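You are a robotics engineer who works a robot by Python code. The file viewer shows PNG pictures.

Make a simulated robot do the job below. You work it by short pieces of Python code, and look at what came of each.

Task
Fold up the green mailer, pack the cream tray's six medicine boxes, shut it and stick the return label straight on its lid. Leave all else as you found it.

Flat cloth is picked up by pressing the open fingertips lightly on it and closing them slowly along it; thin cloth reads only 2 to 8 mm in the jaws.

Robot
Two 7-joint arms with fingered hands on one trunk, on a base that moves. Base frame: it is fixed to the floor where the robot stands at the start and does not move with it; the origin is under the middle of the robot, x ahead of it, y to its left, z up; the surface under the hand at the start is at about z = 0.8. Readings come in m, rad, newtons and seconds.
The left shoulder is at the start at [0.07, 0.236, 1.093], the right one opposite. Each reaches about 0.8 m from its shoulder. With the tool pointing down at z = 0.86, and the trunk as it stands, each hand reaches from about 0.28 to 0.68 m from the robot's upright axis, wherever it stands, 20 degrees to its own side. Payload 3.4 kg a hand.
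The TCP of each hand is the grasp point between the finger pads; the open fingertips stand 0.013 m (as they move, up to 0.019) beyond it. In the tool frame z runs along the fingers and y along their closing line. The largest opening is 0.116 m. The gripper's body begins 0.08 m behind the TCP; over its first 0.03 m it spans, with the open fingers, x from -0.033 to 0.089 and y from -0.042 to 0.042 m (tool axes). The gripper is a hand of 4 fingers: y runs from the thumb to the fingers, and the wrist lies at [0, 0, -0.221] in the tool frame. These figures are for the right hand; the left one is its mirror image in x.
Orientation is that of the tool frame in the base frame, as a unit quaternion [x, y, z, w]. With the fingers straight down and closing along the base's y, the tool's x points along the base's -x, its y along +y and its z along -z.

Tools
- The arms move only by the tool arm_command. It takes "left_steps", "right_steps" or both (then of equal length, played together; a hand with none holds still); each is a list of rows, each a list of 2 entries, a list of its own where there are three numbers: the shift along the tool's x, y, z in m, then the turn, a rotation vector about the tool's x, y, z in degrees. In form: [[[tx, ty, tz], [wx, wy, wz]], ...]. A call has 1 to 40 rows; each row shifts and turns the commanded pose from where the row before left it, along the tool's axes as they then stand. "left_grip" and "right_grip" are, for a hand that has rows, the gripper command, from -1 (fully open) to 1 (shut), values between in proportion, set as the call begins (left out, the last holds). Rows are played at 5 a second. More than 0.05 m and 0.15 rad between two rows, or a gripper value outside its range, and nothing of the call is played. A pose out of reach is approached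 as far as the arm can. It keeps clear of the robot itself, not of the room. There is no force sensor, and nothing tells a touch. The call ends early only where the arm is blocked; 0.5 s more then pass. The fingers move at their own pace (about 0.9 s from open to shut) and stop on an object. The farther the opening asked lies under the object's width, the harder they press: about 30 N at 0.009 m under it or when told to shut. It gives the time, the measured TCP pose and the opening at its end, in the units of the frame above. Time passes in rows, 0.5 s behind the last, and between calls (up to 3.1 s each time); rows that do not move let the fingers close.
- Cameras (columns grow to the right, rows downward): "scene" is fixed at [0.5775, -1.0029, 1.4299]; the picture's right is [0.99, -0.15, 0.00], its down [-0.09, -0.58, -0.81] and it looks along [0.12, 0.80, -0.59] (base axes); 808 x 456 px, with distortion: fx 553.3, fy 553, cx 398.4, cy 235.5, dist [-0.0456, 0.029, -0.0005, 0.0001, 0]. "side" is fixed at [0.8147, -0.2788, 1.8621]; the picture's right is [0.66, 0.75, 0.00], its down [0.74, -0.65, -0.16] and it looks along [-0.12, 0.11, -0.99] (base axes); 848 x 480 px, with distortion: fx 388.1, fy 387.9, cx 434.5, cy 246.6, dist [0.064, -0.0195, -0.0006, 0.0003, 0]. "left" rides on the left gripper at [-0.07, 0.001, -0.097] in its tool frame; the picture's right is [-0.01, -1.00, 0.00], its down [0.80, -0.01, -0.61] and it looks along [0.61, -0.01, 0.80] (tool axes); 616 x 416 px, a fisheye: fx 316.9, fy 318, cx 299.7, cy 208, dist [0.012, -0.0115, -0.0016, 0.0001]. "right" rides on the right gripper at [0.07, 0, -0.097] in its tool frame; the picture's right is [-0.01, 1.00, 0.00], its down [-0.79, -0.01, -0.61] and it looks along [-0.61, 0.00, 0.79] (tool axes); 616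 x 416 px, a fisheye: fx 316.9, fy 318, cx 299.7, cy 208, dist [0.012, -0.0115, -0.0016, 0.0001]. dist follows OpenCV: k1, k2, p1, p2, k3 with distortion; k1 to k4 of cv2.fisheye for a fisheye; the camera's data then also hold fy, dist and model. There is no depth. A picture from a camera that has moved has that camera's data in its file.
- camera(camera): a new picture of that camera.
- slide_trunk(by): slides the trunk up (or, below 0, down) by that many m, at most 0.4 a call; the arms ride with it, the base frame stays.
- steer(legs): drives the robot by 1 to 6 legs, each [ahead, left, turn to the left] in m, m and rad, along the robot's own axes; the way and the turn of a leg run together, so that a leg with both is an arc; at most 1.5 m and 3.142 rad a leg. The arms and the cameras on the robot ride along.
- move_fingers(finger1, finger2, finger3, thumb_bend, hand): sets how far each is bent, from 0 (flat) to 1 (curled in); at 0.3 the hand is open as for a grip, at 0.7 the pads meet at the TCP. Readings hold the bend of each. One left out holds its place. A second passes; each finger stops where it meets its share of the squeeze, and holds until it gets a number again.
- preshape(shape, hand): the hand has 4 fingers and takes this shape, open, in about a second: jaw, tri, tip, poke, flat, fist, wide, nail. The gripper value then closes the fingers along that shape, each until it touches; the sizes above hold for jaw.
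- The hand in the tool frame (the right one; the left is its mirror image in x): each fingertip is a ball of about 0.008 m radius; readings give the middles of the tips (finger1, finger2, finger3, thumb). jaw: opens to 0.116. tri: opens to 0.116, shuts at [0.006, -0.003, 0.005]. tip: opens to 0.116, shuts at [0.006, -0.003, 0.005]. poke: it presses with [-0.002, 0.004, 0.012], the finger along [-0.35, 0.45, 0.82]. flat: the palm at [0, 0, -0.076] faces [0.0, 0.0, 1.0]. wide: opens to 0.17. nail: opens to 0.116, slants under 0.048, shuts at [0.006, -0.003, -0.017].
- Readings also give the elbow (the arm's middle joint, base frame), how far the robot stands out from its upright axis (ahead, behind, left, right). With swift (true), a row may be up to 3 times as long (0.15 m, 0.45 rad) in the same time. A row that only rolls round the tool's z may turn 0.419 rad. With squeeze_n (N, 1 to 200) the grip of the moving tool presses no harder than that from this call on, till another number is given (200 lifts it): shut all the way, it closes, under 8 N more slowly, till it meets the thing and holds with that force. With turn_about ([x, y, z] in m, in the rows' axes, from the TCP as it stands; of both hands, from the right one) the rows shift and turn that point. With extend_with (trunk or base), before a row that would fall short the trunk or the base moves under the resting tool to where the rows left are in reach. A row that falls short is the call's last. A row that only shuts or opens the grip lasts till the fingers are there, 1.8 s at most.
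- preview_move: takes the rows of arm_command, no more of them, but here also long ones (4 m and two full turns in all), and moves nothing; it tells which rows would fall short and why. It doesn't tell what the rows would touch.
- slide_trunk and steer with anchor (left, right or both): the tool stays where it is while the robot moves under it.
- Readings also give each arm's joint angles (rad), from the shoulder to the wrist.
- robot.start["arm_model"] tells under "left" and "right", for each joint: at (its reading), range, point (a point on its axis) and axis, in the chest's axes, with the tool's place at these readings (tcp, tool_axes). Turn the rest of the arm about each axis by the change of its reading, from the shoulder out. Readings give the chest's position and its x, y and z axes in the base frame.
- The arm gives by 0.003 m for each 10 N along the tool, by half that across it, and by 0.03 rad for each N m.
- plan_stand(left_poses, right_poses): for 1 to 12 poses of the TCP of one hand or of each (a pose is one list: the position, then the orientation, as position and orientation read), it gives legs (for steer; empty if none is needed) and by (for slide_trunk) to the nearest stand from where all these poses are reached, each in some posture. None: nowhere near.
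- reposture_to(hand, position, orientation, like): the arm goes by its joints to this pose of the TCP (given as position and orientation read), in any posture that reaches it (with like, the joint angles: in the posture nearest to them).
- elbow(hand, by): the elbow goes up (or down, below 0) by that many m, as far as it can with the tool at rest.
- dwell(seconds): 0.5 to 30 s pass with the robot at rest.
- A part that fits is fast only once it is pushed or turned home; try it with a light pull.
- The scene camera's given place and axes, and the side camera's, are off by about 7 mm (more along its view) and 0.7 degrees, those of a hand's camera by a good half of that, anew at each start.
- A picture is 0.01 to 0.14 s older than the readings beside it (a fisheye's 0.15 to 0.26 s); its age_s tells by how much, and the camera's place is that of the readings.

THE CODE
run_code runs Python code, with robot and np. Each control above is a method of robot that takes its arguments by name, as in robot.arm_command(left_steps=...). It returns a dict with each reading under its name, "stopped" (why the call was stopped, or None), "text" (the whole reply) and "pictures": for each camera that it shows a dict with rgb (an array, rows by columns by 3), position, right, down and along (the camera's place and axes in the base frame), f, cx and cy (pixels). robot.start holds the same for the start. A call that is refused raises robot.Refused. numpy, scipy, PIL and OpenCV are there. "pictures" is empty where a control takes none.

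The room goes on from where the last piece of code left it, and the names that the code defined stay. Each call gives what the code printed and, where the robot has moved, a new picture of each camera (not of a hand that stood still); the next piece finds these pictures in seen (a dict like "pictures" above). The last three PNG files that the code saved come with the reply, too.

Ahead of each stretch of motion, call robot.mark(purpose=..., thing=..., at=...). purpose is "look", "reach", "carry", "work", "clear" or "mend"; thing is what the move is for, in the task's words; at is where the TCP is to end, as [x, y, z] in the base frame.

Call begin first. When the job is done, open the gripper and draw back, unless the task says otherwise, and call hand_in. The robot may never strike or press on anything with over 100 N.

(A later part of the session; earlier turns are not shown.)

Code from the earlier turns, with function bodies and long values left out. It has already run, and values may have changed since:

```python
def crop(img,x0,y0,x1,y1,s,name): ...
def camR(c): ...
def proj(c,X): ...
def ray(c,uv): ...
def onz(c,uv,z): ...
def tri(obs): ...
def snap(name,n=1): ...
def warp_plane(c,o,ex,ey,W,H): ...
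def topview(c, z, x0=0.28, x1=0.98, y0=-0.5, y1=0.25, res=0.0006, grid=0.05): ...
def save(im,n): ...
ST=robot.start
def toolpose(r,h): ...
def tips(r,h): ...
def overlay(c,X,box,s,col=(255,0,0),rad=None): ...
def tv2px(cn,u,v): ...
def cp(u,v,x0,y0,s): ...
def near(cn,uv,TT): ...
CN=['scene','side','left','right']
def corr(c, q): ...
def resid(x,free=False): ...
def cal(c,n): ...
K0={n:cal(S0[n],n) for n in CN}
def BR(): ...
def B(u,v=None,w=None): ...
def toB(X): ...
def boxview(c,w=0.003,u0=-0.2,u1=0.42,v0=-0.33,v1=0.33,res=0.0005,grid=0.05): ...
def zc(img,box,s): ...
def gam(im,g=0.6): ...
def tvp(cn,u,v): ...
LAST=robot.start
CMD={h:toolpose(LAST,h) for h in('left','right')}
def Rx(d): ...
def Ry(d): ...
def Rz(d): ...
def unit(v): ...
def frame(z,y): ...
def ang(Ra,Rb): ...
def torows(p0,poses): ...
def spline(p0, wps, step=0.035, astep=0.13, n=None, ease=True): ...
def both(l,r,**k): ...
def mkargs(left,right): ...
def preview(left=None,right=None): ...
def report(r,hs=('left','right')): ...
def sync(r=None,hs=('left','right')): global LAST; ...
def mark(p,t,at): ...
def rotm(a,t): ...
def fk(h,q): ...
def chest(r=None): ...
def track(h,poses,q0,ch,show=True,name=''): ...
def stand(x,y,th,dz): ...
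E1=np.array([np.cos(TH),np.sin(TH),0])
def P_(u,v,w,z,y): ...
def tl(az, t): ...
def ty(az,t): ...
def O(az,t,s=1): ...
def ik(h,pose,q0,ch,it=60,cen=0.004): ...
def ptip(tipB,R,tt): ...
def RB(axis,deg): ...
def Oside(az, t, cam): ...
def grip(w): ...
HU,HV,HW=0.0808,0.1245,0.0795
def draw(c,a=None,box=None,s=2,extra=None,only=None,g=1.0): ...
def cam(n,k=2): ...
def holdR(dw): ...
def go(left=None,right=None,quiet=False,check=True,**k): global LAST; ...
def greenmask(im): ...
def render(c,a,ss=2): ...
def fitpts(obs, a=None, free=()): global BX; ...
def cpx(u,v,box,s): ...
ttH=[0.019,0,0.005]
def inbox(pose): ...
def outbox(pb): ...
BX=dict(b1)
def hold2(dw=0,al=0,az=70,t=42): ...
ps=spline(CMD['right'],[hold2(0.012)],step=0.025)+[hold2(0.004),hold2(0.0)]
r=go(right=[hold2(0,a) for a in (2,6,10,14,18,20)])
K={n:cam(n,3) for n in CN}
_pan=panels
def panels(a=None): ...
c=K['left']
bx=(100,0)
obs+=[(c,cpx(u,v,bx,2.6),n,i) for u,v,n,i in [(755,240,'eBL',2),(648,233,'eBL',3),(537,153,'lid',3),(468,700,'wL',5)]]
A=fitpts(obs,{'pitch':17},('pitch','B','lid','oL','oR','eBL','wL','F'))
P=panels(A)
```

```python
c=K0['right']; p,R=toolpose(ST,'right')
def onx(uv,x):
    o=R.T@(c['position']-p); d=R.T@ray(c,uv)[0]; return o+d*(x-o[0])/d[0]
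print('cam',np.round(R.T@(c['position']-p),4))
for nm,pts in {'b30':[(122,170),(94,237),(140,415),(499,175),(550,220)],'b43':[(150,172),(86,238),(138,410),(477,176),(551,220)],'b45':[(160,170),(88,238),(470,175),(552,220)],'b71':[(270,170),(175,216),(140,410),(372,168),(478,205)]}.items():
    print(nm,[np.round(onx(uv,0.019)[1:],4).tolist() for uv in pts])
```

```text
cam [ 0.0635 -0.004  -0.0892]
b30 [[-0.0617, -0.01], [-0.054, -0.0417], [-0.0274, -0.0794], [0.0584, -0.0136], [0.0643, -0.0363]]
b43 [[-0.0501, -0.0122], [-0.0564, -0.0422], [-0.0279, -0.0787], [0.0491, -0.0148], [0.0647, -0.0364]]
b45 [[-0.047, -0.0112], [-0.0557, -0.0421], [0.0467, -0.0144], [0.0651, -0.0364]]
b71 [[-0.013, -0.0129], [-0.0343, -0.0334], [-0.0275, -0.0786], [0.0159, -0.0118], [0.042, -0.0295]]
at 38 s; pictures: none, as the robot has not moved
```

```python
FB=np.array([0.3,0.43,0.71]);FJ=np.array([[[.059,-.039],[.060,-.012],[.066,.005]],[[.060,-.039],[.0496,-.0135],[.048,.0045]],[[.038,-.031],[.0145,-.0123],[.006,.005]]])
def bend_of(w): return 0.3+0.4*(1-w/0.116)
def handspheres(h,bend):
    b=np.ones(4)*bend; sx=1 if h=='right' else -1; S=[];N=[]
    for i,(x,sy) in enumerate([(.019,1),(-.019,1),(-.019,-1),(.019,-1)]):
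        J=np.array([[np.interp(b[i],FB,FJ[:,j,k]) for k in(0,1)] for j in range(3)]); J=np.r_[[[.028,-.079]],J]
        for j,(rad,n) in enumerate([(.0115,6),(.0095,4),(.008,3)]):
            for t in np.linspace(0,1,n,endpoint=False):
                y,z=J[j]+(J[j+1]-J[j])*t; S.append([sx*x,sy*y,z,rad]);N.append('f%d.%d'%(i+1,j))
        S.append([sx*x,sy*J[3][0],J[3][1],.008]);N.append('f%d.tip'%(i+1))
    for z in(-.088,-.105,-.122):
        for x in(-.021,0,.021):
            for y in(-.03,-.01,.01,.03): S.append([x,y,z,.012]);N.append('palm')
    for z in(-.145,-.165,-.19): S.append([0,0,z,.035]);N.append('neck')
    S.append([0,0,-.221,.047]);N.append('wrist')
    S.append([sx*.074,0,-.100,.018]);N.append('cam')
    S.append([sx*.055,0,-.118,.012]);N.append('cam')
    S.append([sx*.065,0,-.125,.008]);N.append('cam')
    S.append([-sx*.04,0,-.12,.016]);N.append('block')
    return np.array(S),N
def pdist(X,P):
    n=np.cross(P[1]-P[0],P[2]-P[0]); n=unit(n); d=(X-P[0])@n; Y=X-np.outer(d,n)
    E=np.roll(P,-1,0)-P; ins=np.ones(len(X),bool); de=np.full(len(X),9.)
    cen=P.mean(0)
    for a,e in zip(P,E):
        m=np.cross(n,e); m*=np.sign((cen-a)@m); ins&=((Y-a)@m>=0)
        t=np.clip((X-a)@e/(e@e),0,1); de=np.minimum(de,np.linalg.norm(X-a-np.outer(t,e),axis=1))
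    return np.where(ins,np.abs(d),de)
def hworld(h,pose,bend):
    S,N=handspheres(h,bend); return toB(pose[0]+S[:,:3]@pose[1].T),S[:,3],N
def clear(h,pose,bend,a,lim=0.012,other=None):
    X,rad,N=hworld(h,pose,bend); out=[]
    for n,P in panels(a).items():
        if n.startswith('slot'): continue
        d=pdist(X,P)-rad; seen={}
        for i in np.argsort(d):
            if d[i]>lim or len(seen)>=2: break
            seen.setdefault(N[i],d[i])
        out+=['%s~%s %.0f'%(n,k,v*1000) for k,v in seen.items()]
    m=X[:,0]+rad>(0.315-BX['c']@E1); 
    if m.any():
        d=(X[:,2]-rad)[m]; i=np.argmin(d)
        if d[i]<lim: out.append('table~%s %.0f'%(np.array(N)[m][i],d[i]*1000))
    if other:
        Y,r2,N2=hworld(*other); D=np.linalg.norm(X[:,None]-Y[None],axis=2)-rad[:,None]-r2[None]; i,j=np.unravel_index(D.argmin(),D.shape)
        if D[i,j]<0.04: out.append('HAND %s~%s %.0f'%(N[i],N2[j],D[i,j]*1000))
    return '; '.join(out)
wL=0.08; tt8=np.array([-0.019,-0.048,0.0045])
def backtip(th,r=0.087,v=0.108,off=0.0095):
    t=np.radians(th); return np.array([HU+r*np.cos(t)+off*np.sin(t),v,0.002+r*np.sin(t)-off*np.cos(t)])
def backpose(th,roll,az=-88,t=82,**k): return ptip(backtip(th,**k),O(az,t,1)@Rz(-roll),tt8)
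print(np.round(BR().T@backpose(90,60)[1],2))
ins=[ptip([0.158,0.20,0.03],O(-82,78,1)@Rz(-5),tt8),ptip([0.160,0.15,0.04],O(-84,82,1)@Rz(-5),tt8),ptip([0.163,0.108,0.045],O(-85,82,1)@Rz(-8),tt8)]
for ps in ins: print('in',clear('left',ps,0.43,A))
def hold3(dw=0,az=70,t=42,u=-0.024,v=0.03): return ptip([u,v,0.0100+dw],Oside(az,t,-1),ttH)
for th,ro in[(35,15),(50,25),(70,40),(90,55),(105,65),(120,75),(130,82)]:
    a={'B':th}; ps=backpose(th,ro)
    print(th,'L:',clear('left',ps,0.43,a,other=('right',hold3(),0.45)),'| R:',clear('right',hold3(),0.45,a,lim=0.015))
track('left',ins+[backpose(th,ro) for th,ro in[(35,15),(50,25),(70,40),(90,55),(105,65),(120,75)]],LAST['left_joint angles'],chest());
```

```text
[[ 0.5   0.87  0.03]
 [ 0.14 -0.04 -0.99]
 [-0.86  0.5  -0.14]]
in 
in eBL~f4.1 8; eBL~f4.2 9
in B~f4.2 5; B~f4.tip 6; eBL~f4.0 -1; eBL~f4.1 5; lid~f4.2 4; lid~f4.tip 5; wL~f3.0 1; wL~f4.2 2
35 L: B~f4.2 3; B~f4.tip 4; eBL~f4.0 1; eBL~f4.1 3; lid~f4.2 1; lid~f4.tip 1; wL~f4.2 0; wL~f4.1 0 | R: base~f1.tip 0; base~f4.tip 0; F~f1.tip 9; F~f1.2 10; table~f4.tip 2
50 L: B~f4.2 3; B~f4.tip 4; eBL~f4.1 -1; eBL~f4.0 0; lid~f4.2 1; lid~f4.tip 2; wL~palm -2; wL~f4.1 -1 | R: base~f1.tip 0; base~f4.tip 0; F~f1.tip 9; F~f1.2 10; table~f4.tip 2
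70 L: B~f4.2 3; B~f4.1 4; eBL~f4.1 -3; eBL~f4.0 1; lid~f4.2 1; lid~f4.tip 2; wL~f4.1 -3; wL~f4.2 -0 | R: base~f1.tip 0; base~f4.tip 0; F~f1.tip 9; F~f1.2 10; table~f4.tip 2
90 L: B~f4.2 4; B~f4.tip 4; eBL~f4.1 2; eBL~f4.0 4; lid~f4.2 1; lid~f4.tip 2; wL~f4.1 -4; wL~f4.2 -0 | R: base~f1.tip 0; base~f4.tip 0; F~f1.tip 9; F~f1.2 10; table~f4.tip 2
105 L: B~f4.tip 4; B~f4.2 4; eBL~f3.1 -5; eBL~f3.0 -2; lid~f4.2 1; lid~f4.tip 1; wL~f4.1 -6; wL~f4.2 -0 | R: base~f1.tip 0; base~f4.tip 0; F~f1.tip 9; F~f1.2 10; table~f4.tip 2
120 L: B~f3.tip -8; B~f3.2 -7; eBL~f3.0 -11; eBL~f3.2 -7; lid~f4.2 1; lid~f4.tip 2; wL~f4.1 -7; wL~f4.0 0 | R: base~f1.tip 0; base~f4.tip 0; F~f1.tip 9; F~f1.2 10; B~f3.1 1; B~f3.0 5; lid~wrist -10; lid~f3.1 1; wR~wrist -6; tuck~wrist -10; tuck~neck 13; table~f4.tip 2
130 L: B~f3.tip 3; B~f3.2 3; eBL~f3.0 -10; eBL~palm -1; lid~f4.2 1; lid~f4.tip 2; wL~f4.1 -6; wL~f4.0 0 | R: base~f1.tip 0; base~f4.tip 0; F~f1.tip 9; F~f1.2 10; B~f3.1 -9; B~f3.0 -0; lid~wrist -41; lid~neck -31; wR~wrist -27; wR~neck -0; tuck~wrist -42; tuck~neck -16; table~f4.tip 2
 left maxerr 0.008 0.04 q [ 0.99  0.68 -1.56  1.09 -0.12  1.06  2.35] margin [1.89 0.59 1.   0.18 2.54 0.57 0.65] elbow [0.16 0.28 1.07]
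at 38 s; pictures: none, as the robot has not moved
```

```python
def backpose(th,roll,az=-88,t=82,**k): return ptip(backtip(th,**k),O(az,t,1)@Rz(roll),tt8)
ins=[ptip([0.155,0.20,0.028],O(-80,78,1)@Rz(3),tt8),ptip([0.160,0.15,0.036],O(-81,82,1)@Rz(3),tt8),ptip([0.163,0.108,0.042],O(-82,82,1)@Rz(3),tt8)]
for ps in ins: print('in',clear('left',ps,0.43,A))
HP=dict(az=55,t=47,u=-0.030,v=0.03)
plan=[(35,10,-82),(50,20,-83),(70,35,-85),(90,52,-88),(105,65,-90),(120,75,-92),(130,82,-93)]
for th,ro,az in plan:
    a={'B':th}; ps=backpose(th,ro,az)
    print(th,'L:',clear('left',ps,0.43,a,lim=.006,other=('right',hold3(**HP),0.45)),'| R:',clear('right',hold3(**HP),0.45,a,lim=0.008))
track('left',ins+[backpose(*p) for p in plan],LAST['left_joint angles'],chest());
preview(left=ins+[backpose(*p) for p in plan]); preview(right=[hold3(**HP)]);
print(np.round(hworld('right',hold3(**HP),0.45)[0][[13,55]],3))
```

```text
in 
in eBL~f4.0 9; eBL~f4.1 11
in B~f4.2 7; B~f4.tip 9; eBL~f4.0 -4; eBL~f4.1 7; lid~f4.2 7; lid~f4.tip 7; wL~f3.0 -0; wL~f4.2 5
35 L: B~f4.2 2; B~f4.tip 4; eBL~f4.0 -2; eBL~f4.1 2; lid~f4.2 1; lid~f4.tip 1; wL~f4.2 -1; wL~f4.1 0 | R: base~f1.tip 0; base~f4.tip 0; table~f4.tip 2
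50 L: B~f4.2 3; B~f4.tip 4; eBL~f4.0 1; eBL~f4.1 3; lid~f4.2 1; lid~f4.tip 2; wL~f4.2 -0; wL~f4.1 -0 | R: base~f1.tip 0; base~f4.tip 0; table~f4.tip 2
70 L: B~f4.2 4; B~f4.tip 4; eBL~f4.0 5; eBL~f4.1 5; lid~f4.2 1; lid~f4.tip 2; wL~f3.0 -1; wL~f4.1 0 | R: base~f1.tip 0; base~f4.tip 0; table~f4.tip 2
90 L: B~f4.tip 4; B~f4.2 5; lid~f4.tip 2; lid~f4.2 2; wL~palm -3; wL~f4.2 2 | R: base~f1.tip 0; base~f4.tip 0; table~f4.tip 2
105 L: B~f4.tip 4; B~f4.2 5; lid~f4.tip 1; lid~f4.2 2; wL~palm -2; wL~f4.2 2 | R: base~f1.tip 0; base~f4.tip 0; table~f4.tip 2
120 L: B~f4.tip 4; B~f4.2 5; lid~f4.tip 2; lid~f4.2 2; wL~f2.0 -2; wL~palm 0 | R: base~f1.tip 0; base~f4.tip 0; table~f4.tip 2
130 L: B~f4.tip 4; B~f4.2 5; lid~f4.tip 2; lid~f4.2 3; wL~f2.0 -6; wL~palm 1; HAND f1.tip~f2.1 39 | R: base~f1.tip 0; base~f4.tip 0; B~f3.1 5; lid~wrist -1; lid~f3.1 -1; wR~wrist 7; tuck~wrist -8; tuck~neck 7; table~f4.tip 2
 left maxerr 0.000 0.00 q [ 0.55  0.93 -1.08  1.64 -0.54  0.95 -0.16] margin [1.7  0.8  1.23 0.55 2.33 0.74 1.89] elbow [0.07 0.32 1.04]
every row is in reach
left fingertips at the last pose, as now bent (base frame): [[0.285, -0.021, 0.892], [0.291, -0.025, 0.929], [0.42, -0.009, 0.911], [0.415, -0.005, 0.874]]
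every row is in reach
right fingertips at the last pose, as now bent (base frame): [[0.307, -0.074, 0.811], [0.319, -0.05, 0.839], [0.398, -0.089, 0.839], [0.387, -0.113, 0.811]]
[[-0.067  0.056  0.01 ]
 [ 0.007  0.004  0.01 ]]
at 38 s; pictures: scene, side
```

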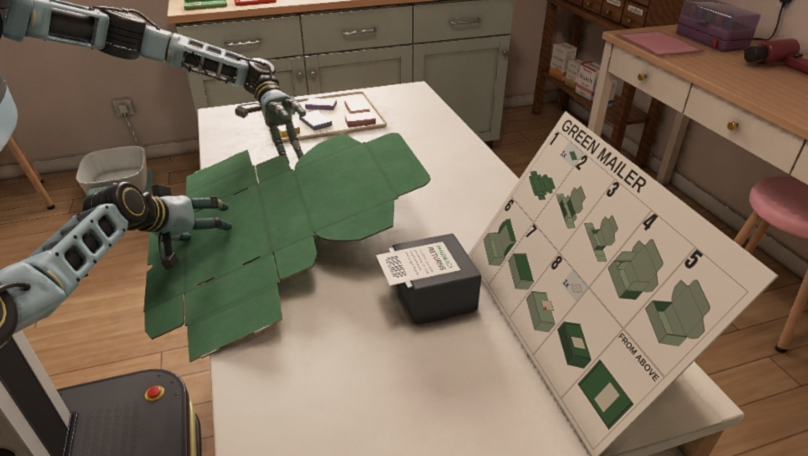

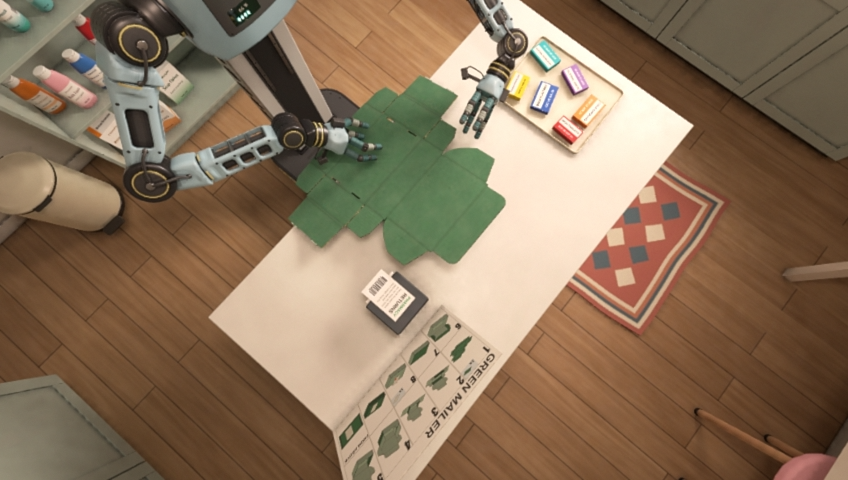

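```python
mark('reach','green mailer back wall',ins[-1][0])
r=go(spline(CMD['left'],ins,step=0.025),left_grip=grip(0.08))
mark('work','green mailer back wall',backpose(*plan[2])[0])
rr=[hold2(0,a) for a in (17,12,7,3,0)]+spline(hold2(0,0),[hold3(-0.001,**HP)],n=3)+[hold3(-0.004,**HP)]
l=spline(CMD['left'],[backpose(*plan[0])],n=5); l=l+[l[-1]]*4
l+=spline(l[-1],[backpose(*p) for p in plan[1:3]],step=0.012)
r=go(l,rr); print(np.round(toB(tips(r,'right')),4),np.round(toB(tips(r,'left')),4))
K={n:cam(n,2) for n in CN}
save(draw(K['scene'],{'B':70},(100,30,420,370),3.5),'a.png');save(draw(K['left'],{'B':70},None,2),'b.png')
```

```text
left at [0.5431 0.0161 0.8928] box [0.1803 0.107  0.0918] err mm [ 0.6 -0.9  0.7] deg 0.2 w 0.0782 q [ 0.99  0.42 -1.31  0.65 -0.32  1.17  1.12]
left at [0.4727 0.0032 0.9323] box [0.1087 0.1054 0.1313] err mm [0.9 0.9 0.4] deg 0.3 w 0.0781 q [ 0.86  0.76 -1.22  1.31 -0.42  0.94  0.71]
right at [ 0.352  -0.085   0.8303] box [-0.0244  0.0373  0.0293] err mm [ 0.3 -0.3  6. ] deg 1.1 w 0.0698 q [ 0.42  0.78 -1.16  2.14 -2.72  0.77  1.9 ]
[[-0.0658  0.0555  0.0114]
 [-0.0516  0.0755  0.0388]
 [ 0.0213  0.0252  0.0407]
 [ 0.0041  0.0059  0.0128]] [[0.0663 0.0933 0.1589]
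 [0.0982 0.0939 0.1806]
 [0.1519 0.1088 0.1024]
 [0.1203 0.1081 0.0819]]
at 44 s; pictures: scene, right, left, side, a.png, b.png
```

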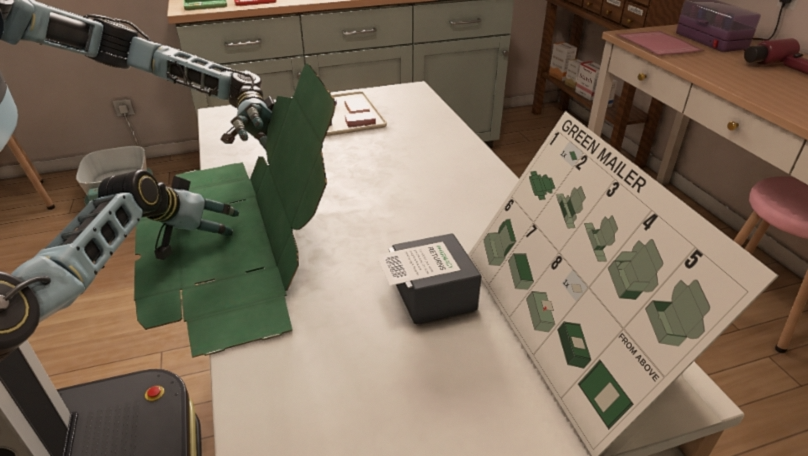

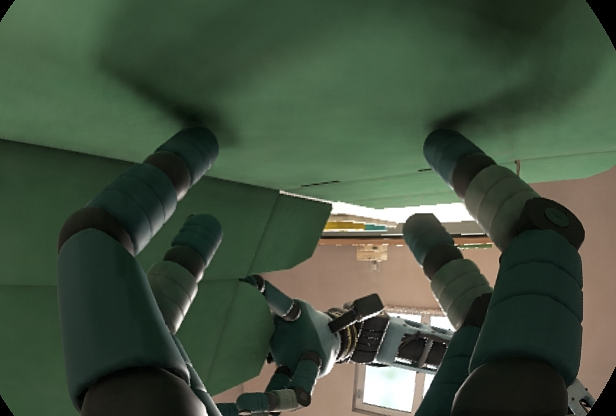

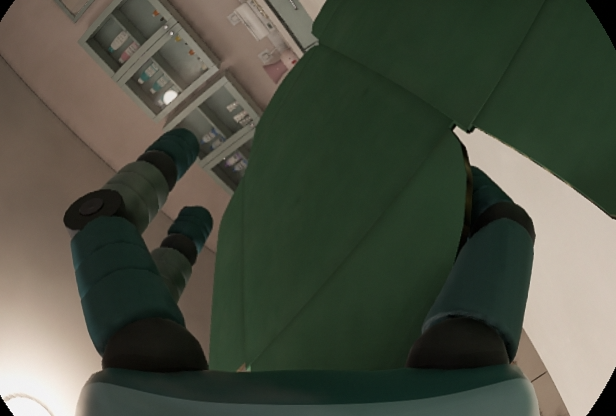

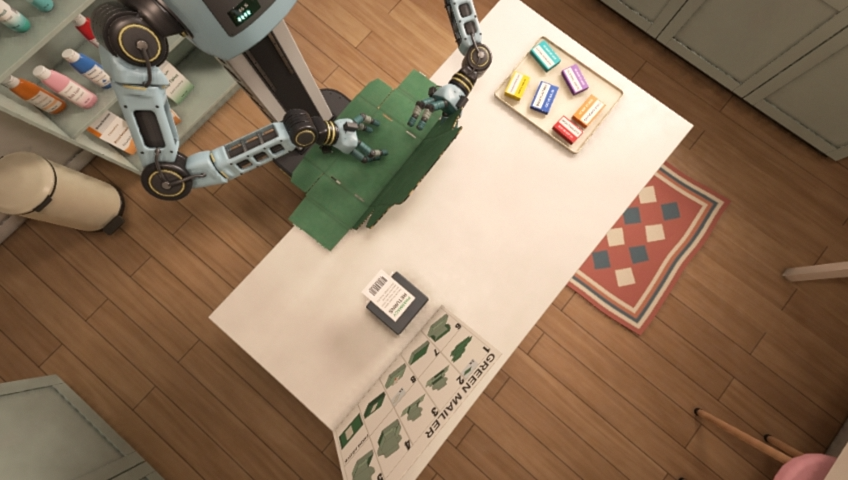

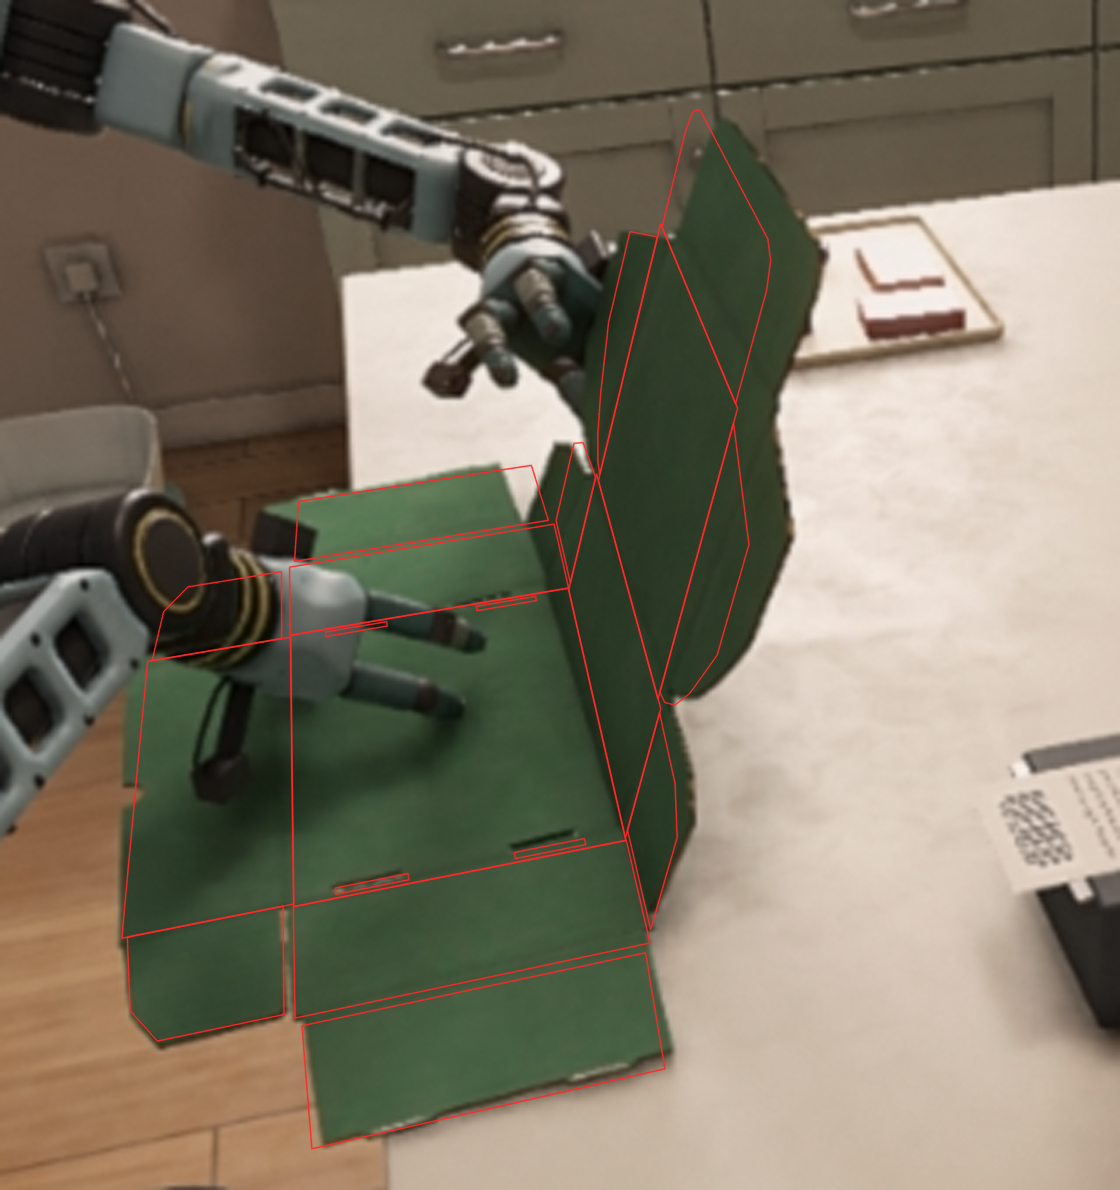

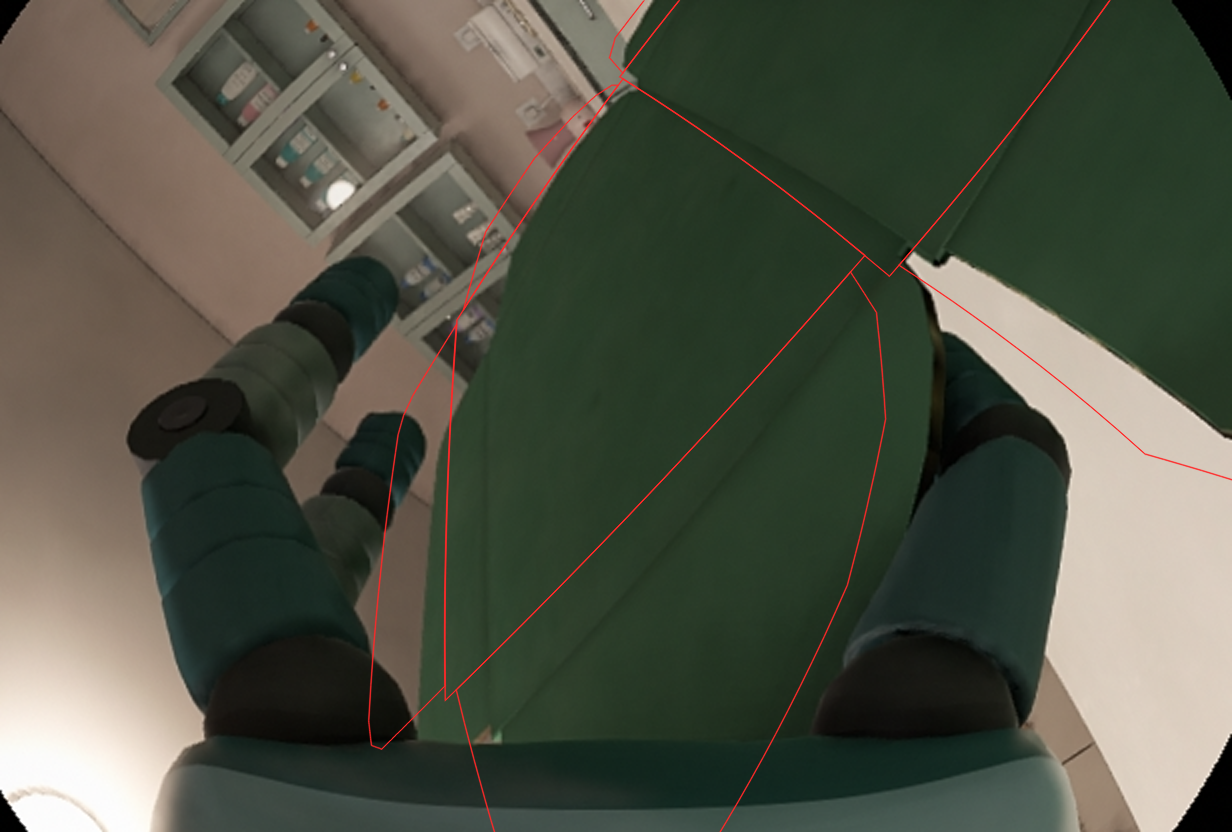

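```python
c=K['scene'];bx=(100,30)
obs=[(c,cpx(u,v,bx,3.5),n,i) for u,v,n,i in [(323,1147,'iR',1),(672,1050,'iR',2),(498,464,'iL',2),(161,1046,'eFR',3),(120,943,'F',1),(676,698,'lid',0),(673,236,'lid',2),(284,908,'base',0)]]
c=K['left']
obs+=[(c,cpx(u,v,(0,0),2),n,i) for u,v,n,i in [(905,249,'lid',3),(938,262,'B',2),(637,87,'lid',0),(492,728,'lid',2)]]
A=fitpts(obs,{'pitch':2,'B':65},('pitch','B','lid','F'))
print(np.round(toB(tips(LAST,'right')),4),np.round(toB(tips(LAST,'left')),4))
print(clear('left',toolpose(LAST,'left'),0.43,A))
save(draw(K['side'],A,(270,40,520,270),4.5),'a.png')
```

```text
pose [ 0.3747 -0.1164  0.    ] 11.53 {'pitch': -0.6, 'B': 63.3, 'lid': 2.9, 'F': -10.3} res 5.8
[[-0.0566  0.0553  0.0114]
 [-0.0415  0.0747  0.0388]
 [ 0.0292  0.0213  0.0407]
 [ 0.0112  0.0027  0.0128]] [[0.077  0.0874 0.1589]
 [0.1089 0.0866 0.1806]
 [0.1632 0.0992 0.1024]
 [0.1316 0.0998 0.0819]]
B~f4.1 9; B~f4.tip 9; eBL~f4.1 11; lid~f4.2 1; lid~f4.tip 1; wL~f3.0 -8; wL~palm -4
at 44 s; pictures: a.png
```

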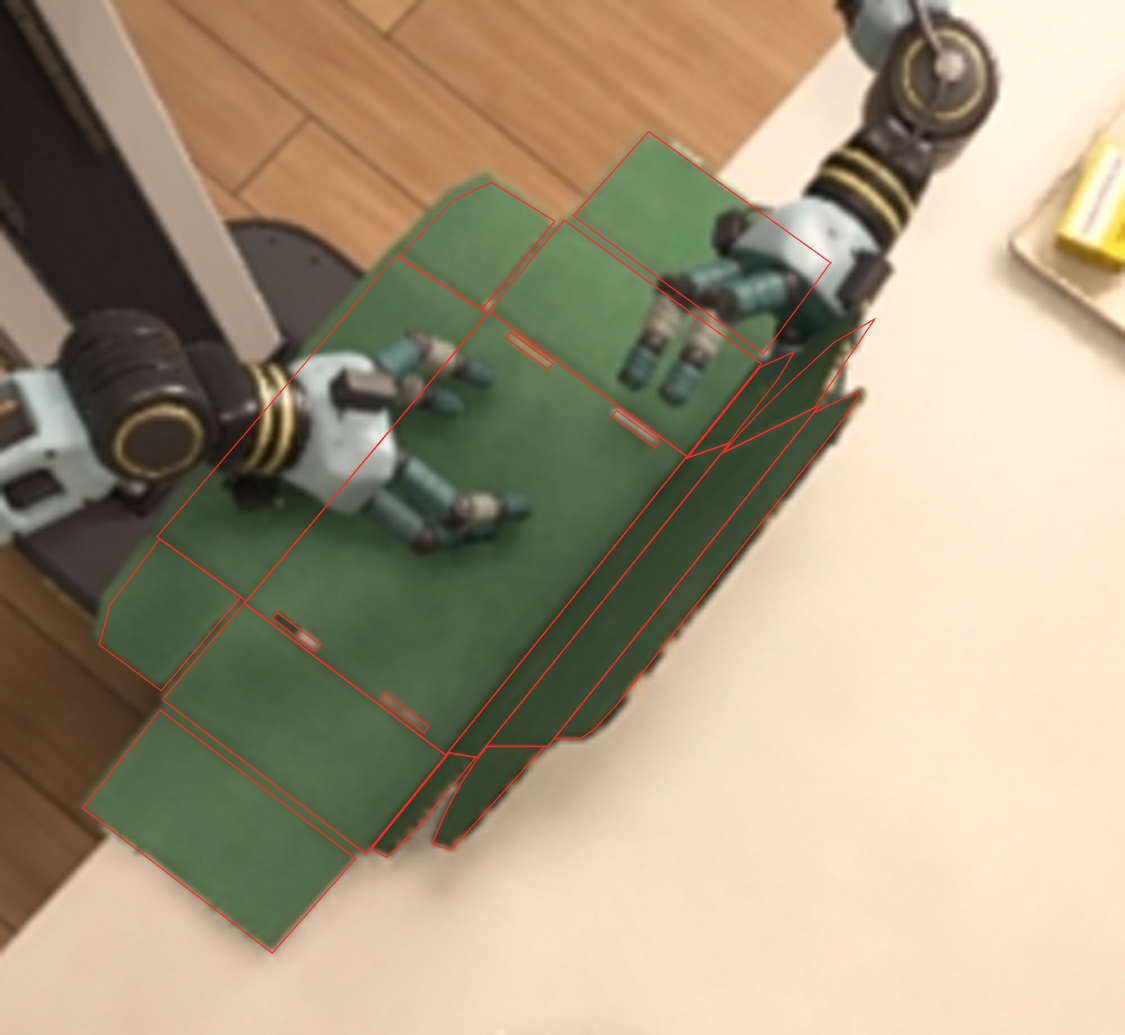

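```python
mark('work','green mailer back wall',backpose(102,63,-90)[0])
l=spline(CMD['left'],[backpose(75,40,-86,v=.106),backpose(90,52,-88),backpose(102,63,-90)],step=0.012)
r=go(l); print(np.round(toB(tips(r,'right')),4),np.round(toB(tips(r,'left')),4))
K={n:cam(n,2) for n in CN}
A={'B':102}
save(draw(K['scene'],A,(100,30,420,370),3.5),'a.png');save(draw(K['side'],A,(270,40,520,270),4.5),'b.png');save(draw(K['right'],A,None,2),'c.png')
```

```text
left at [ 0.3911 -0.0039  0.9296] box [0.0385 0.107  0.1286] err mm [ 0.7 -0.1  0.6] deg 0.4 w 0.0799 q [ 0.64  0.95 -1.1   1.64 -0.48  0.87  0.22]
[[-0.0584  0.0542  0.0111]
 [-0.0426  0.0747  0.0384]
 [ 0.0283  0.0215  0.0382]
 [ 0.0132  0.0003  0.0115]] [[-0.0131  0.1022  0.1325]
 [ 0.0046  0.0981  0.1666]
 [ 0.0902  0.1031  0.1233]
 [ 0.0738  0.1063  0.0917]]
at 47 s; pictures: scene, left, side, a.png, b.png, c.png
```

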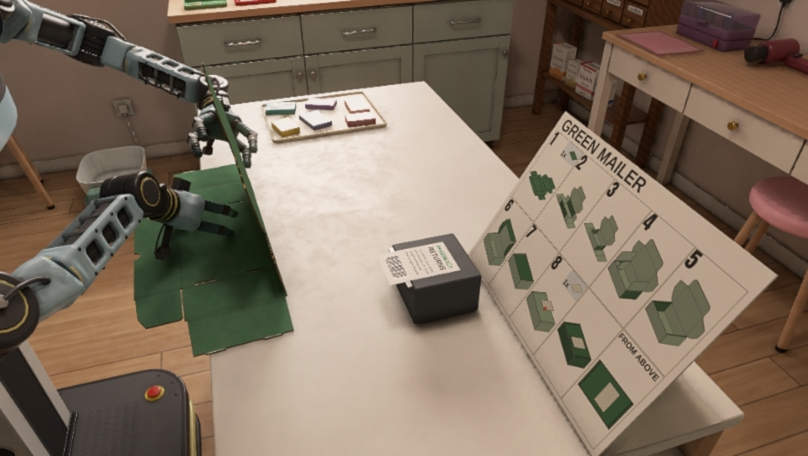

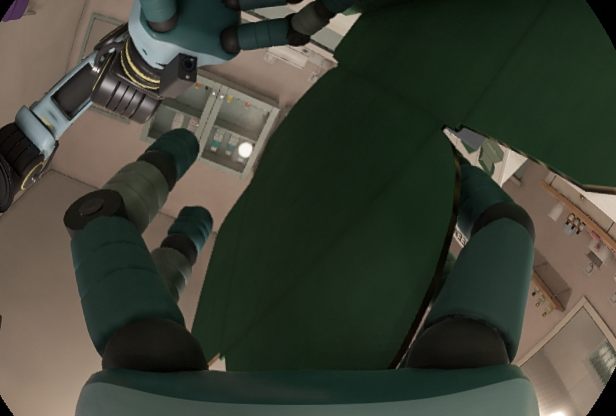

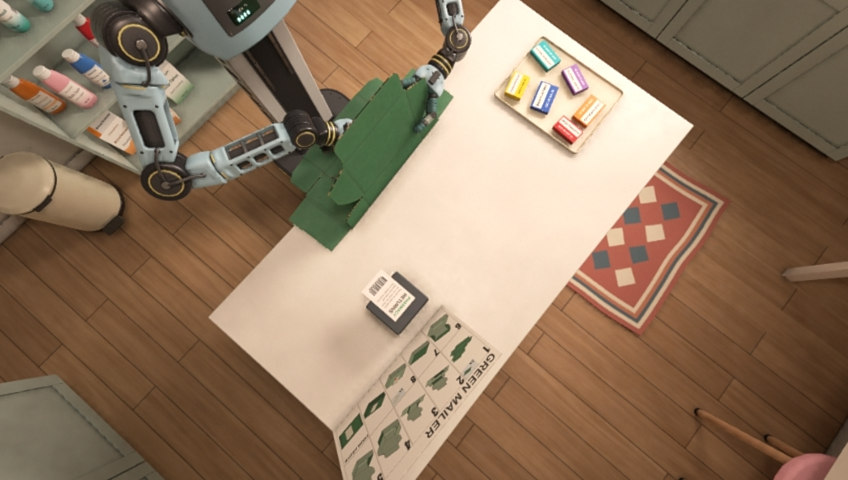

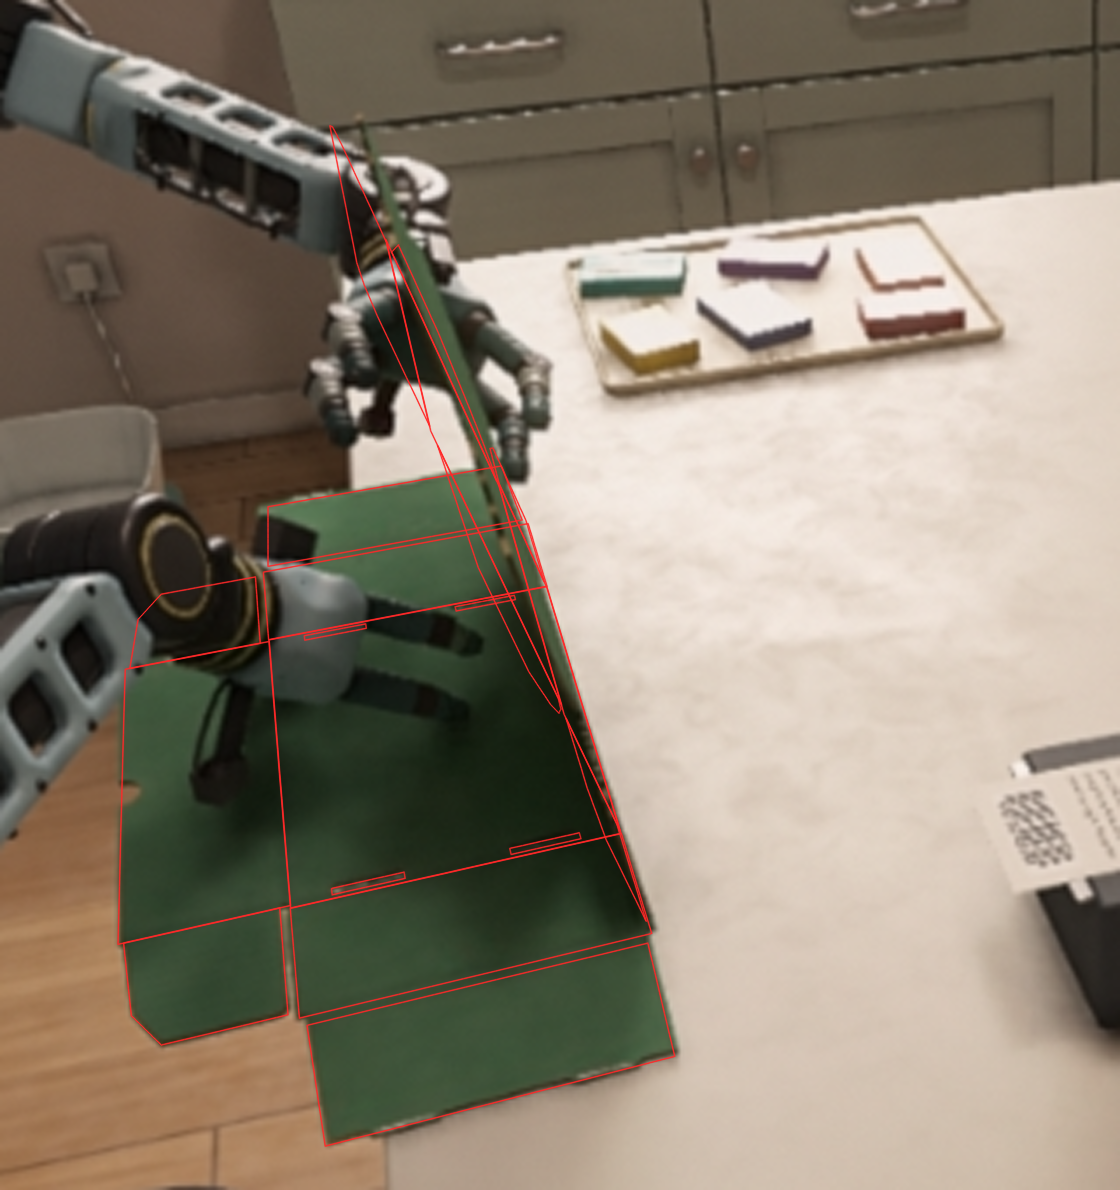

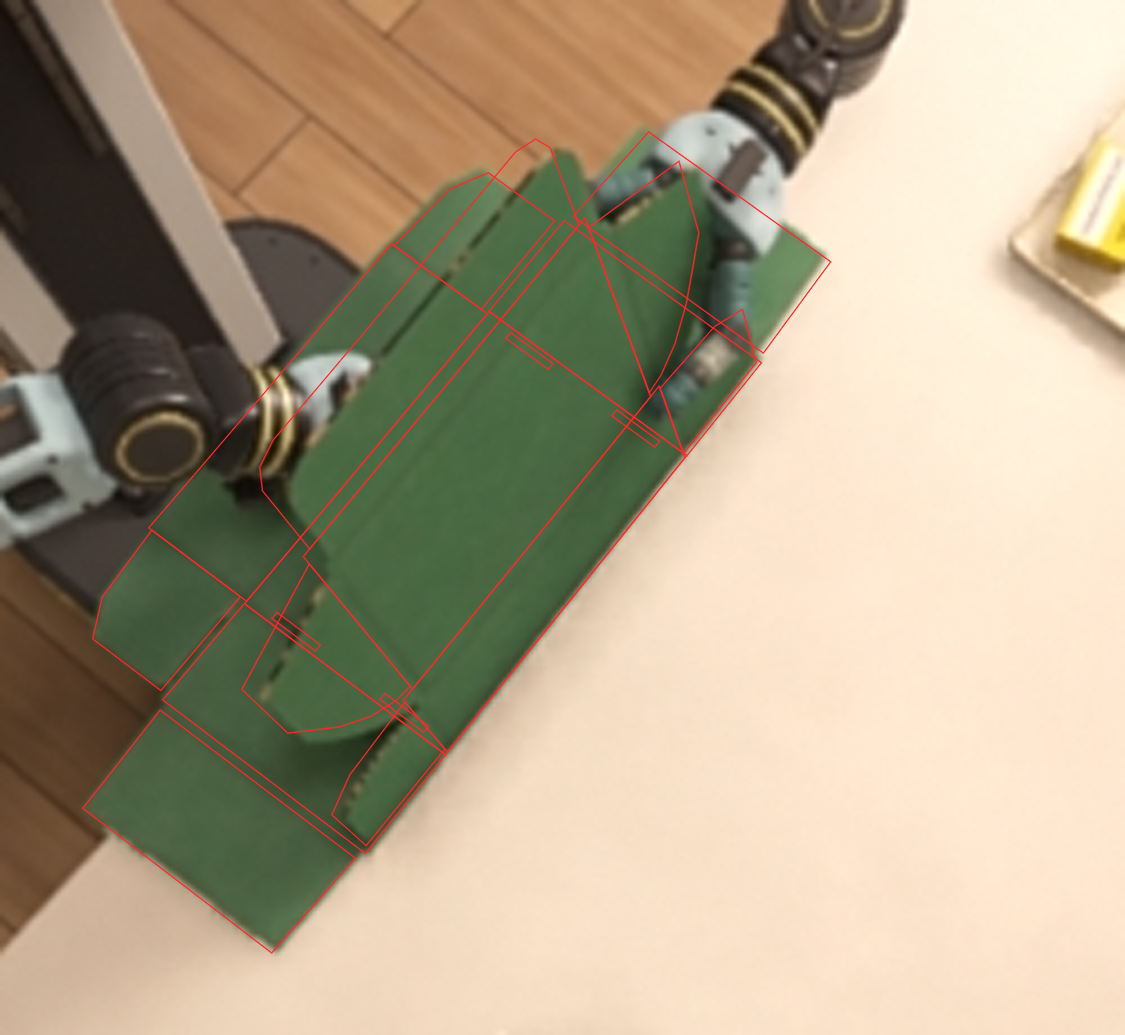

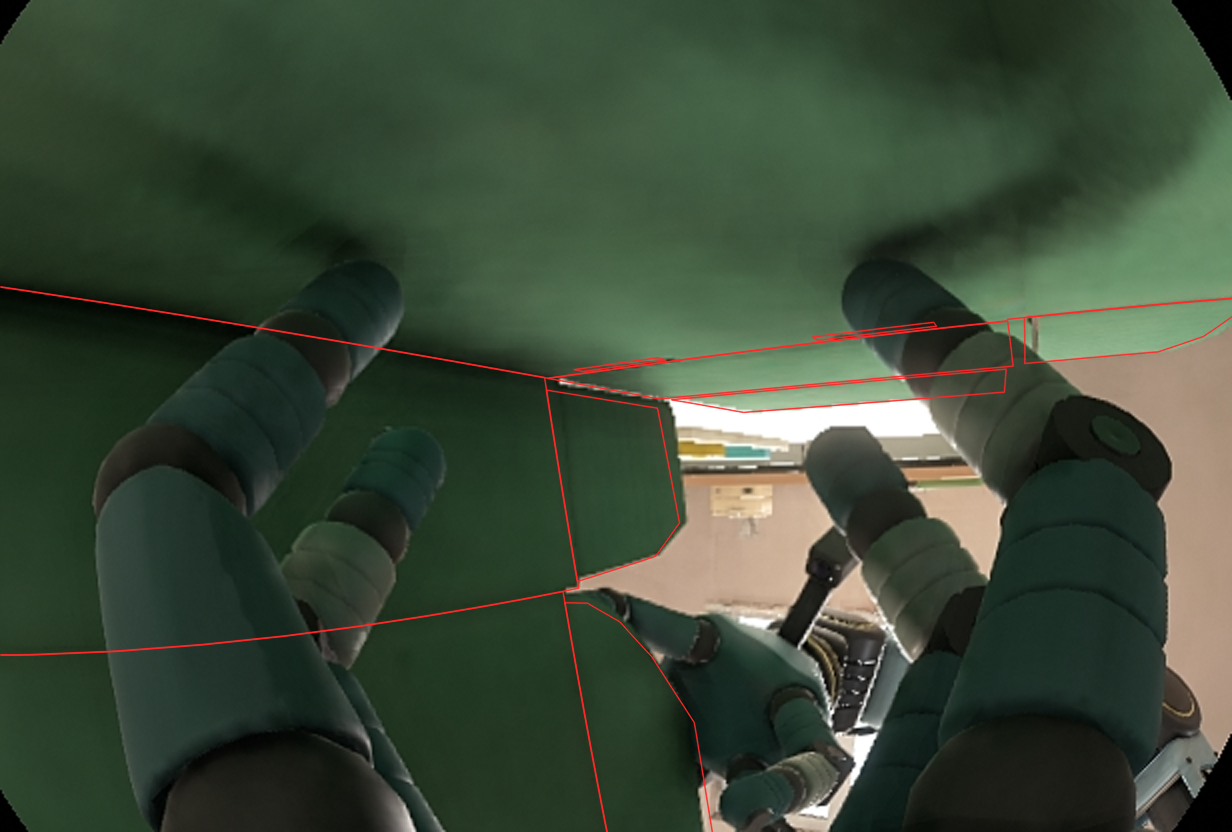

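```python
BX['c']=BX['c']+BR()@[-0.0015,0,0]; BX['th']+=np.radians(0.5)
for th in(118,122,126): print(th,clear('right',toolpose(LAST,'right'),0.45,{'B':th},lim=0.01))
mark('work','green mailer back wall',backpose(124,78,-92)[0])
l=spline(CMD['left'],[backpose(113,70,-91),backpose(124,78,-92)],step=0.012); l+=[l[-1]]*3
r=go(l)
K={n:cam(n,2) for n in('scene','side')}
a1=draw(K['scene'],{'B':122},(100,30,360,370),3)
l=spline(CMD['left'],[backpose(105,65,-90),backpose(88,52,-88)],step=0.015)
r=go(l)
K={n:cam(n,2) for n in CN}
save(np.hstack([a1,draw(K['scene'],{'B':88},(100,30,360,370),3)]),'a.png');save(draw(K['side'],{'B':88},(270,40,520,270),4.5),'b.png')
```

```text
118 base~f4.tip 1; base~f1.tip 1; table~f4.tip 3
122 base~f4.tip 1; base~f1.tip 1; B~f3.1 8; lid~f3.1 6; lid~f3.0 7; table~f4.tip 3
126 base~f4.tip 1; base~f1.tip 1; B~f3.1 3; B~f3.0 9; lid~f3.1 -0; lid~f3.0 1; tuck~wrist 7; table~f4.tip 3
left at [ 0.3476 -0.0101  0.9108] box [-0.0029  0.1096  0.1098] err mm [ 0.  -0.3  1.4] deg 0.2 w 0.0778 q [ 0.49  1.   -1.04  1.74 -0.51  0.85 -0.1 ]
left at [ 4.17e-01 -1.00e-04  9.36e-01] box [0.0671 0.105  0.135 ] err mm [-0.2 -0.4  1.7] deg 0.2 w 0.0806 q [ 0.73  0.92 -1.17  1.59 -0.43  0.84  0.41]
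at 51 s; pictures: scene, right, left, side, a.png, b.png
```

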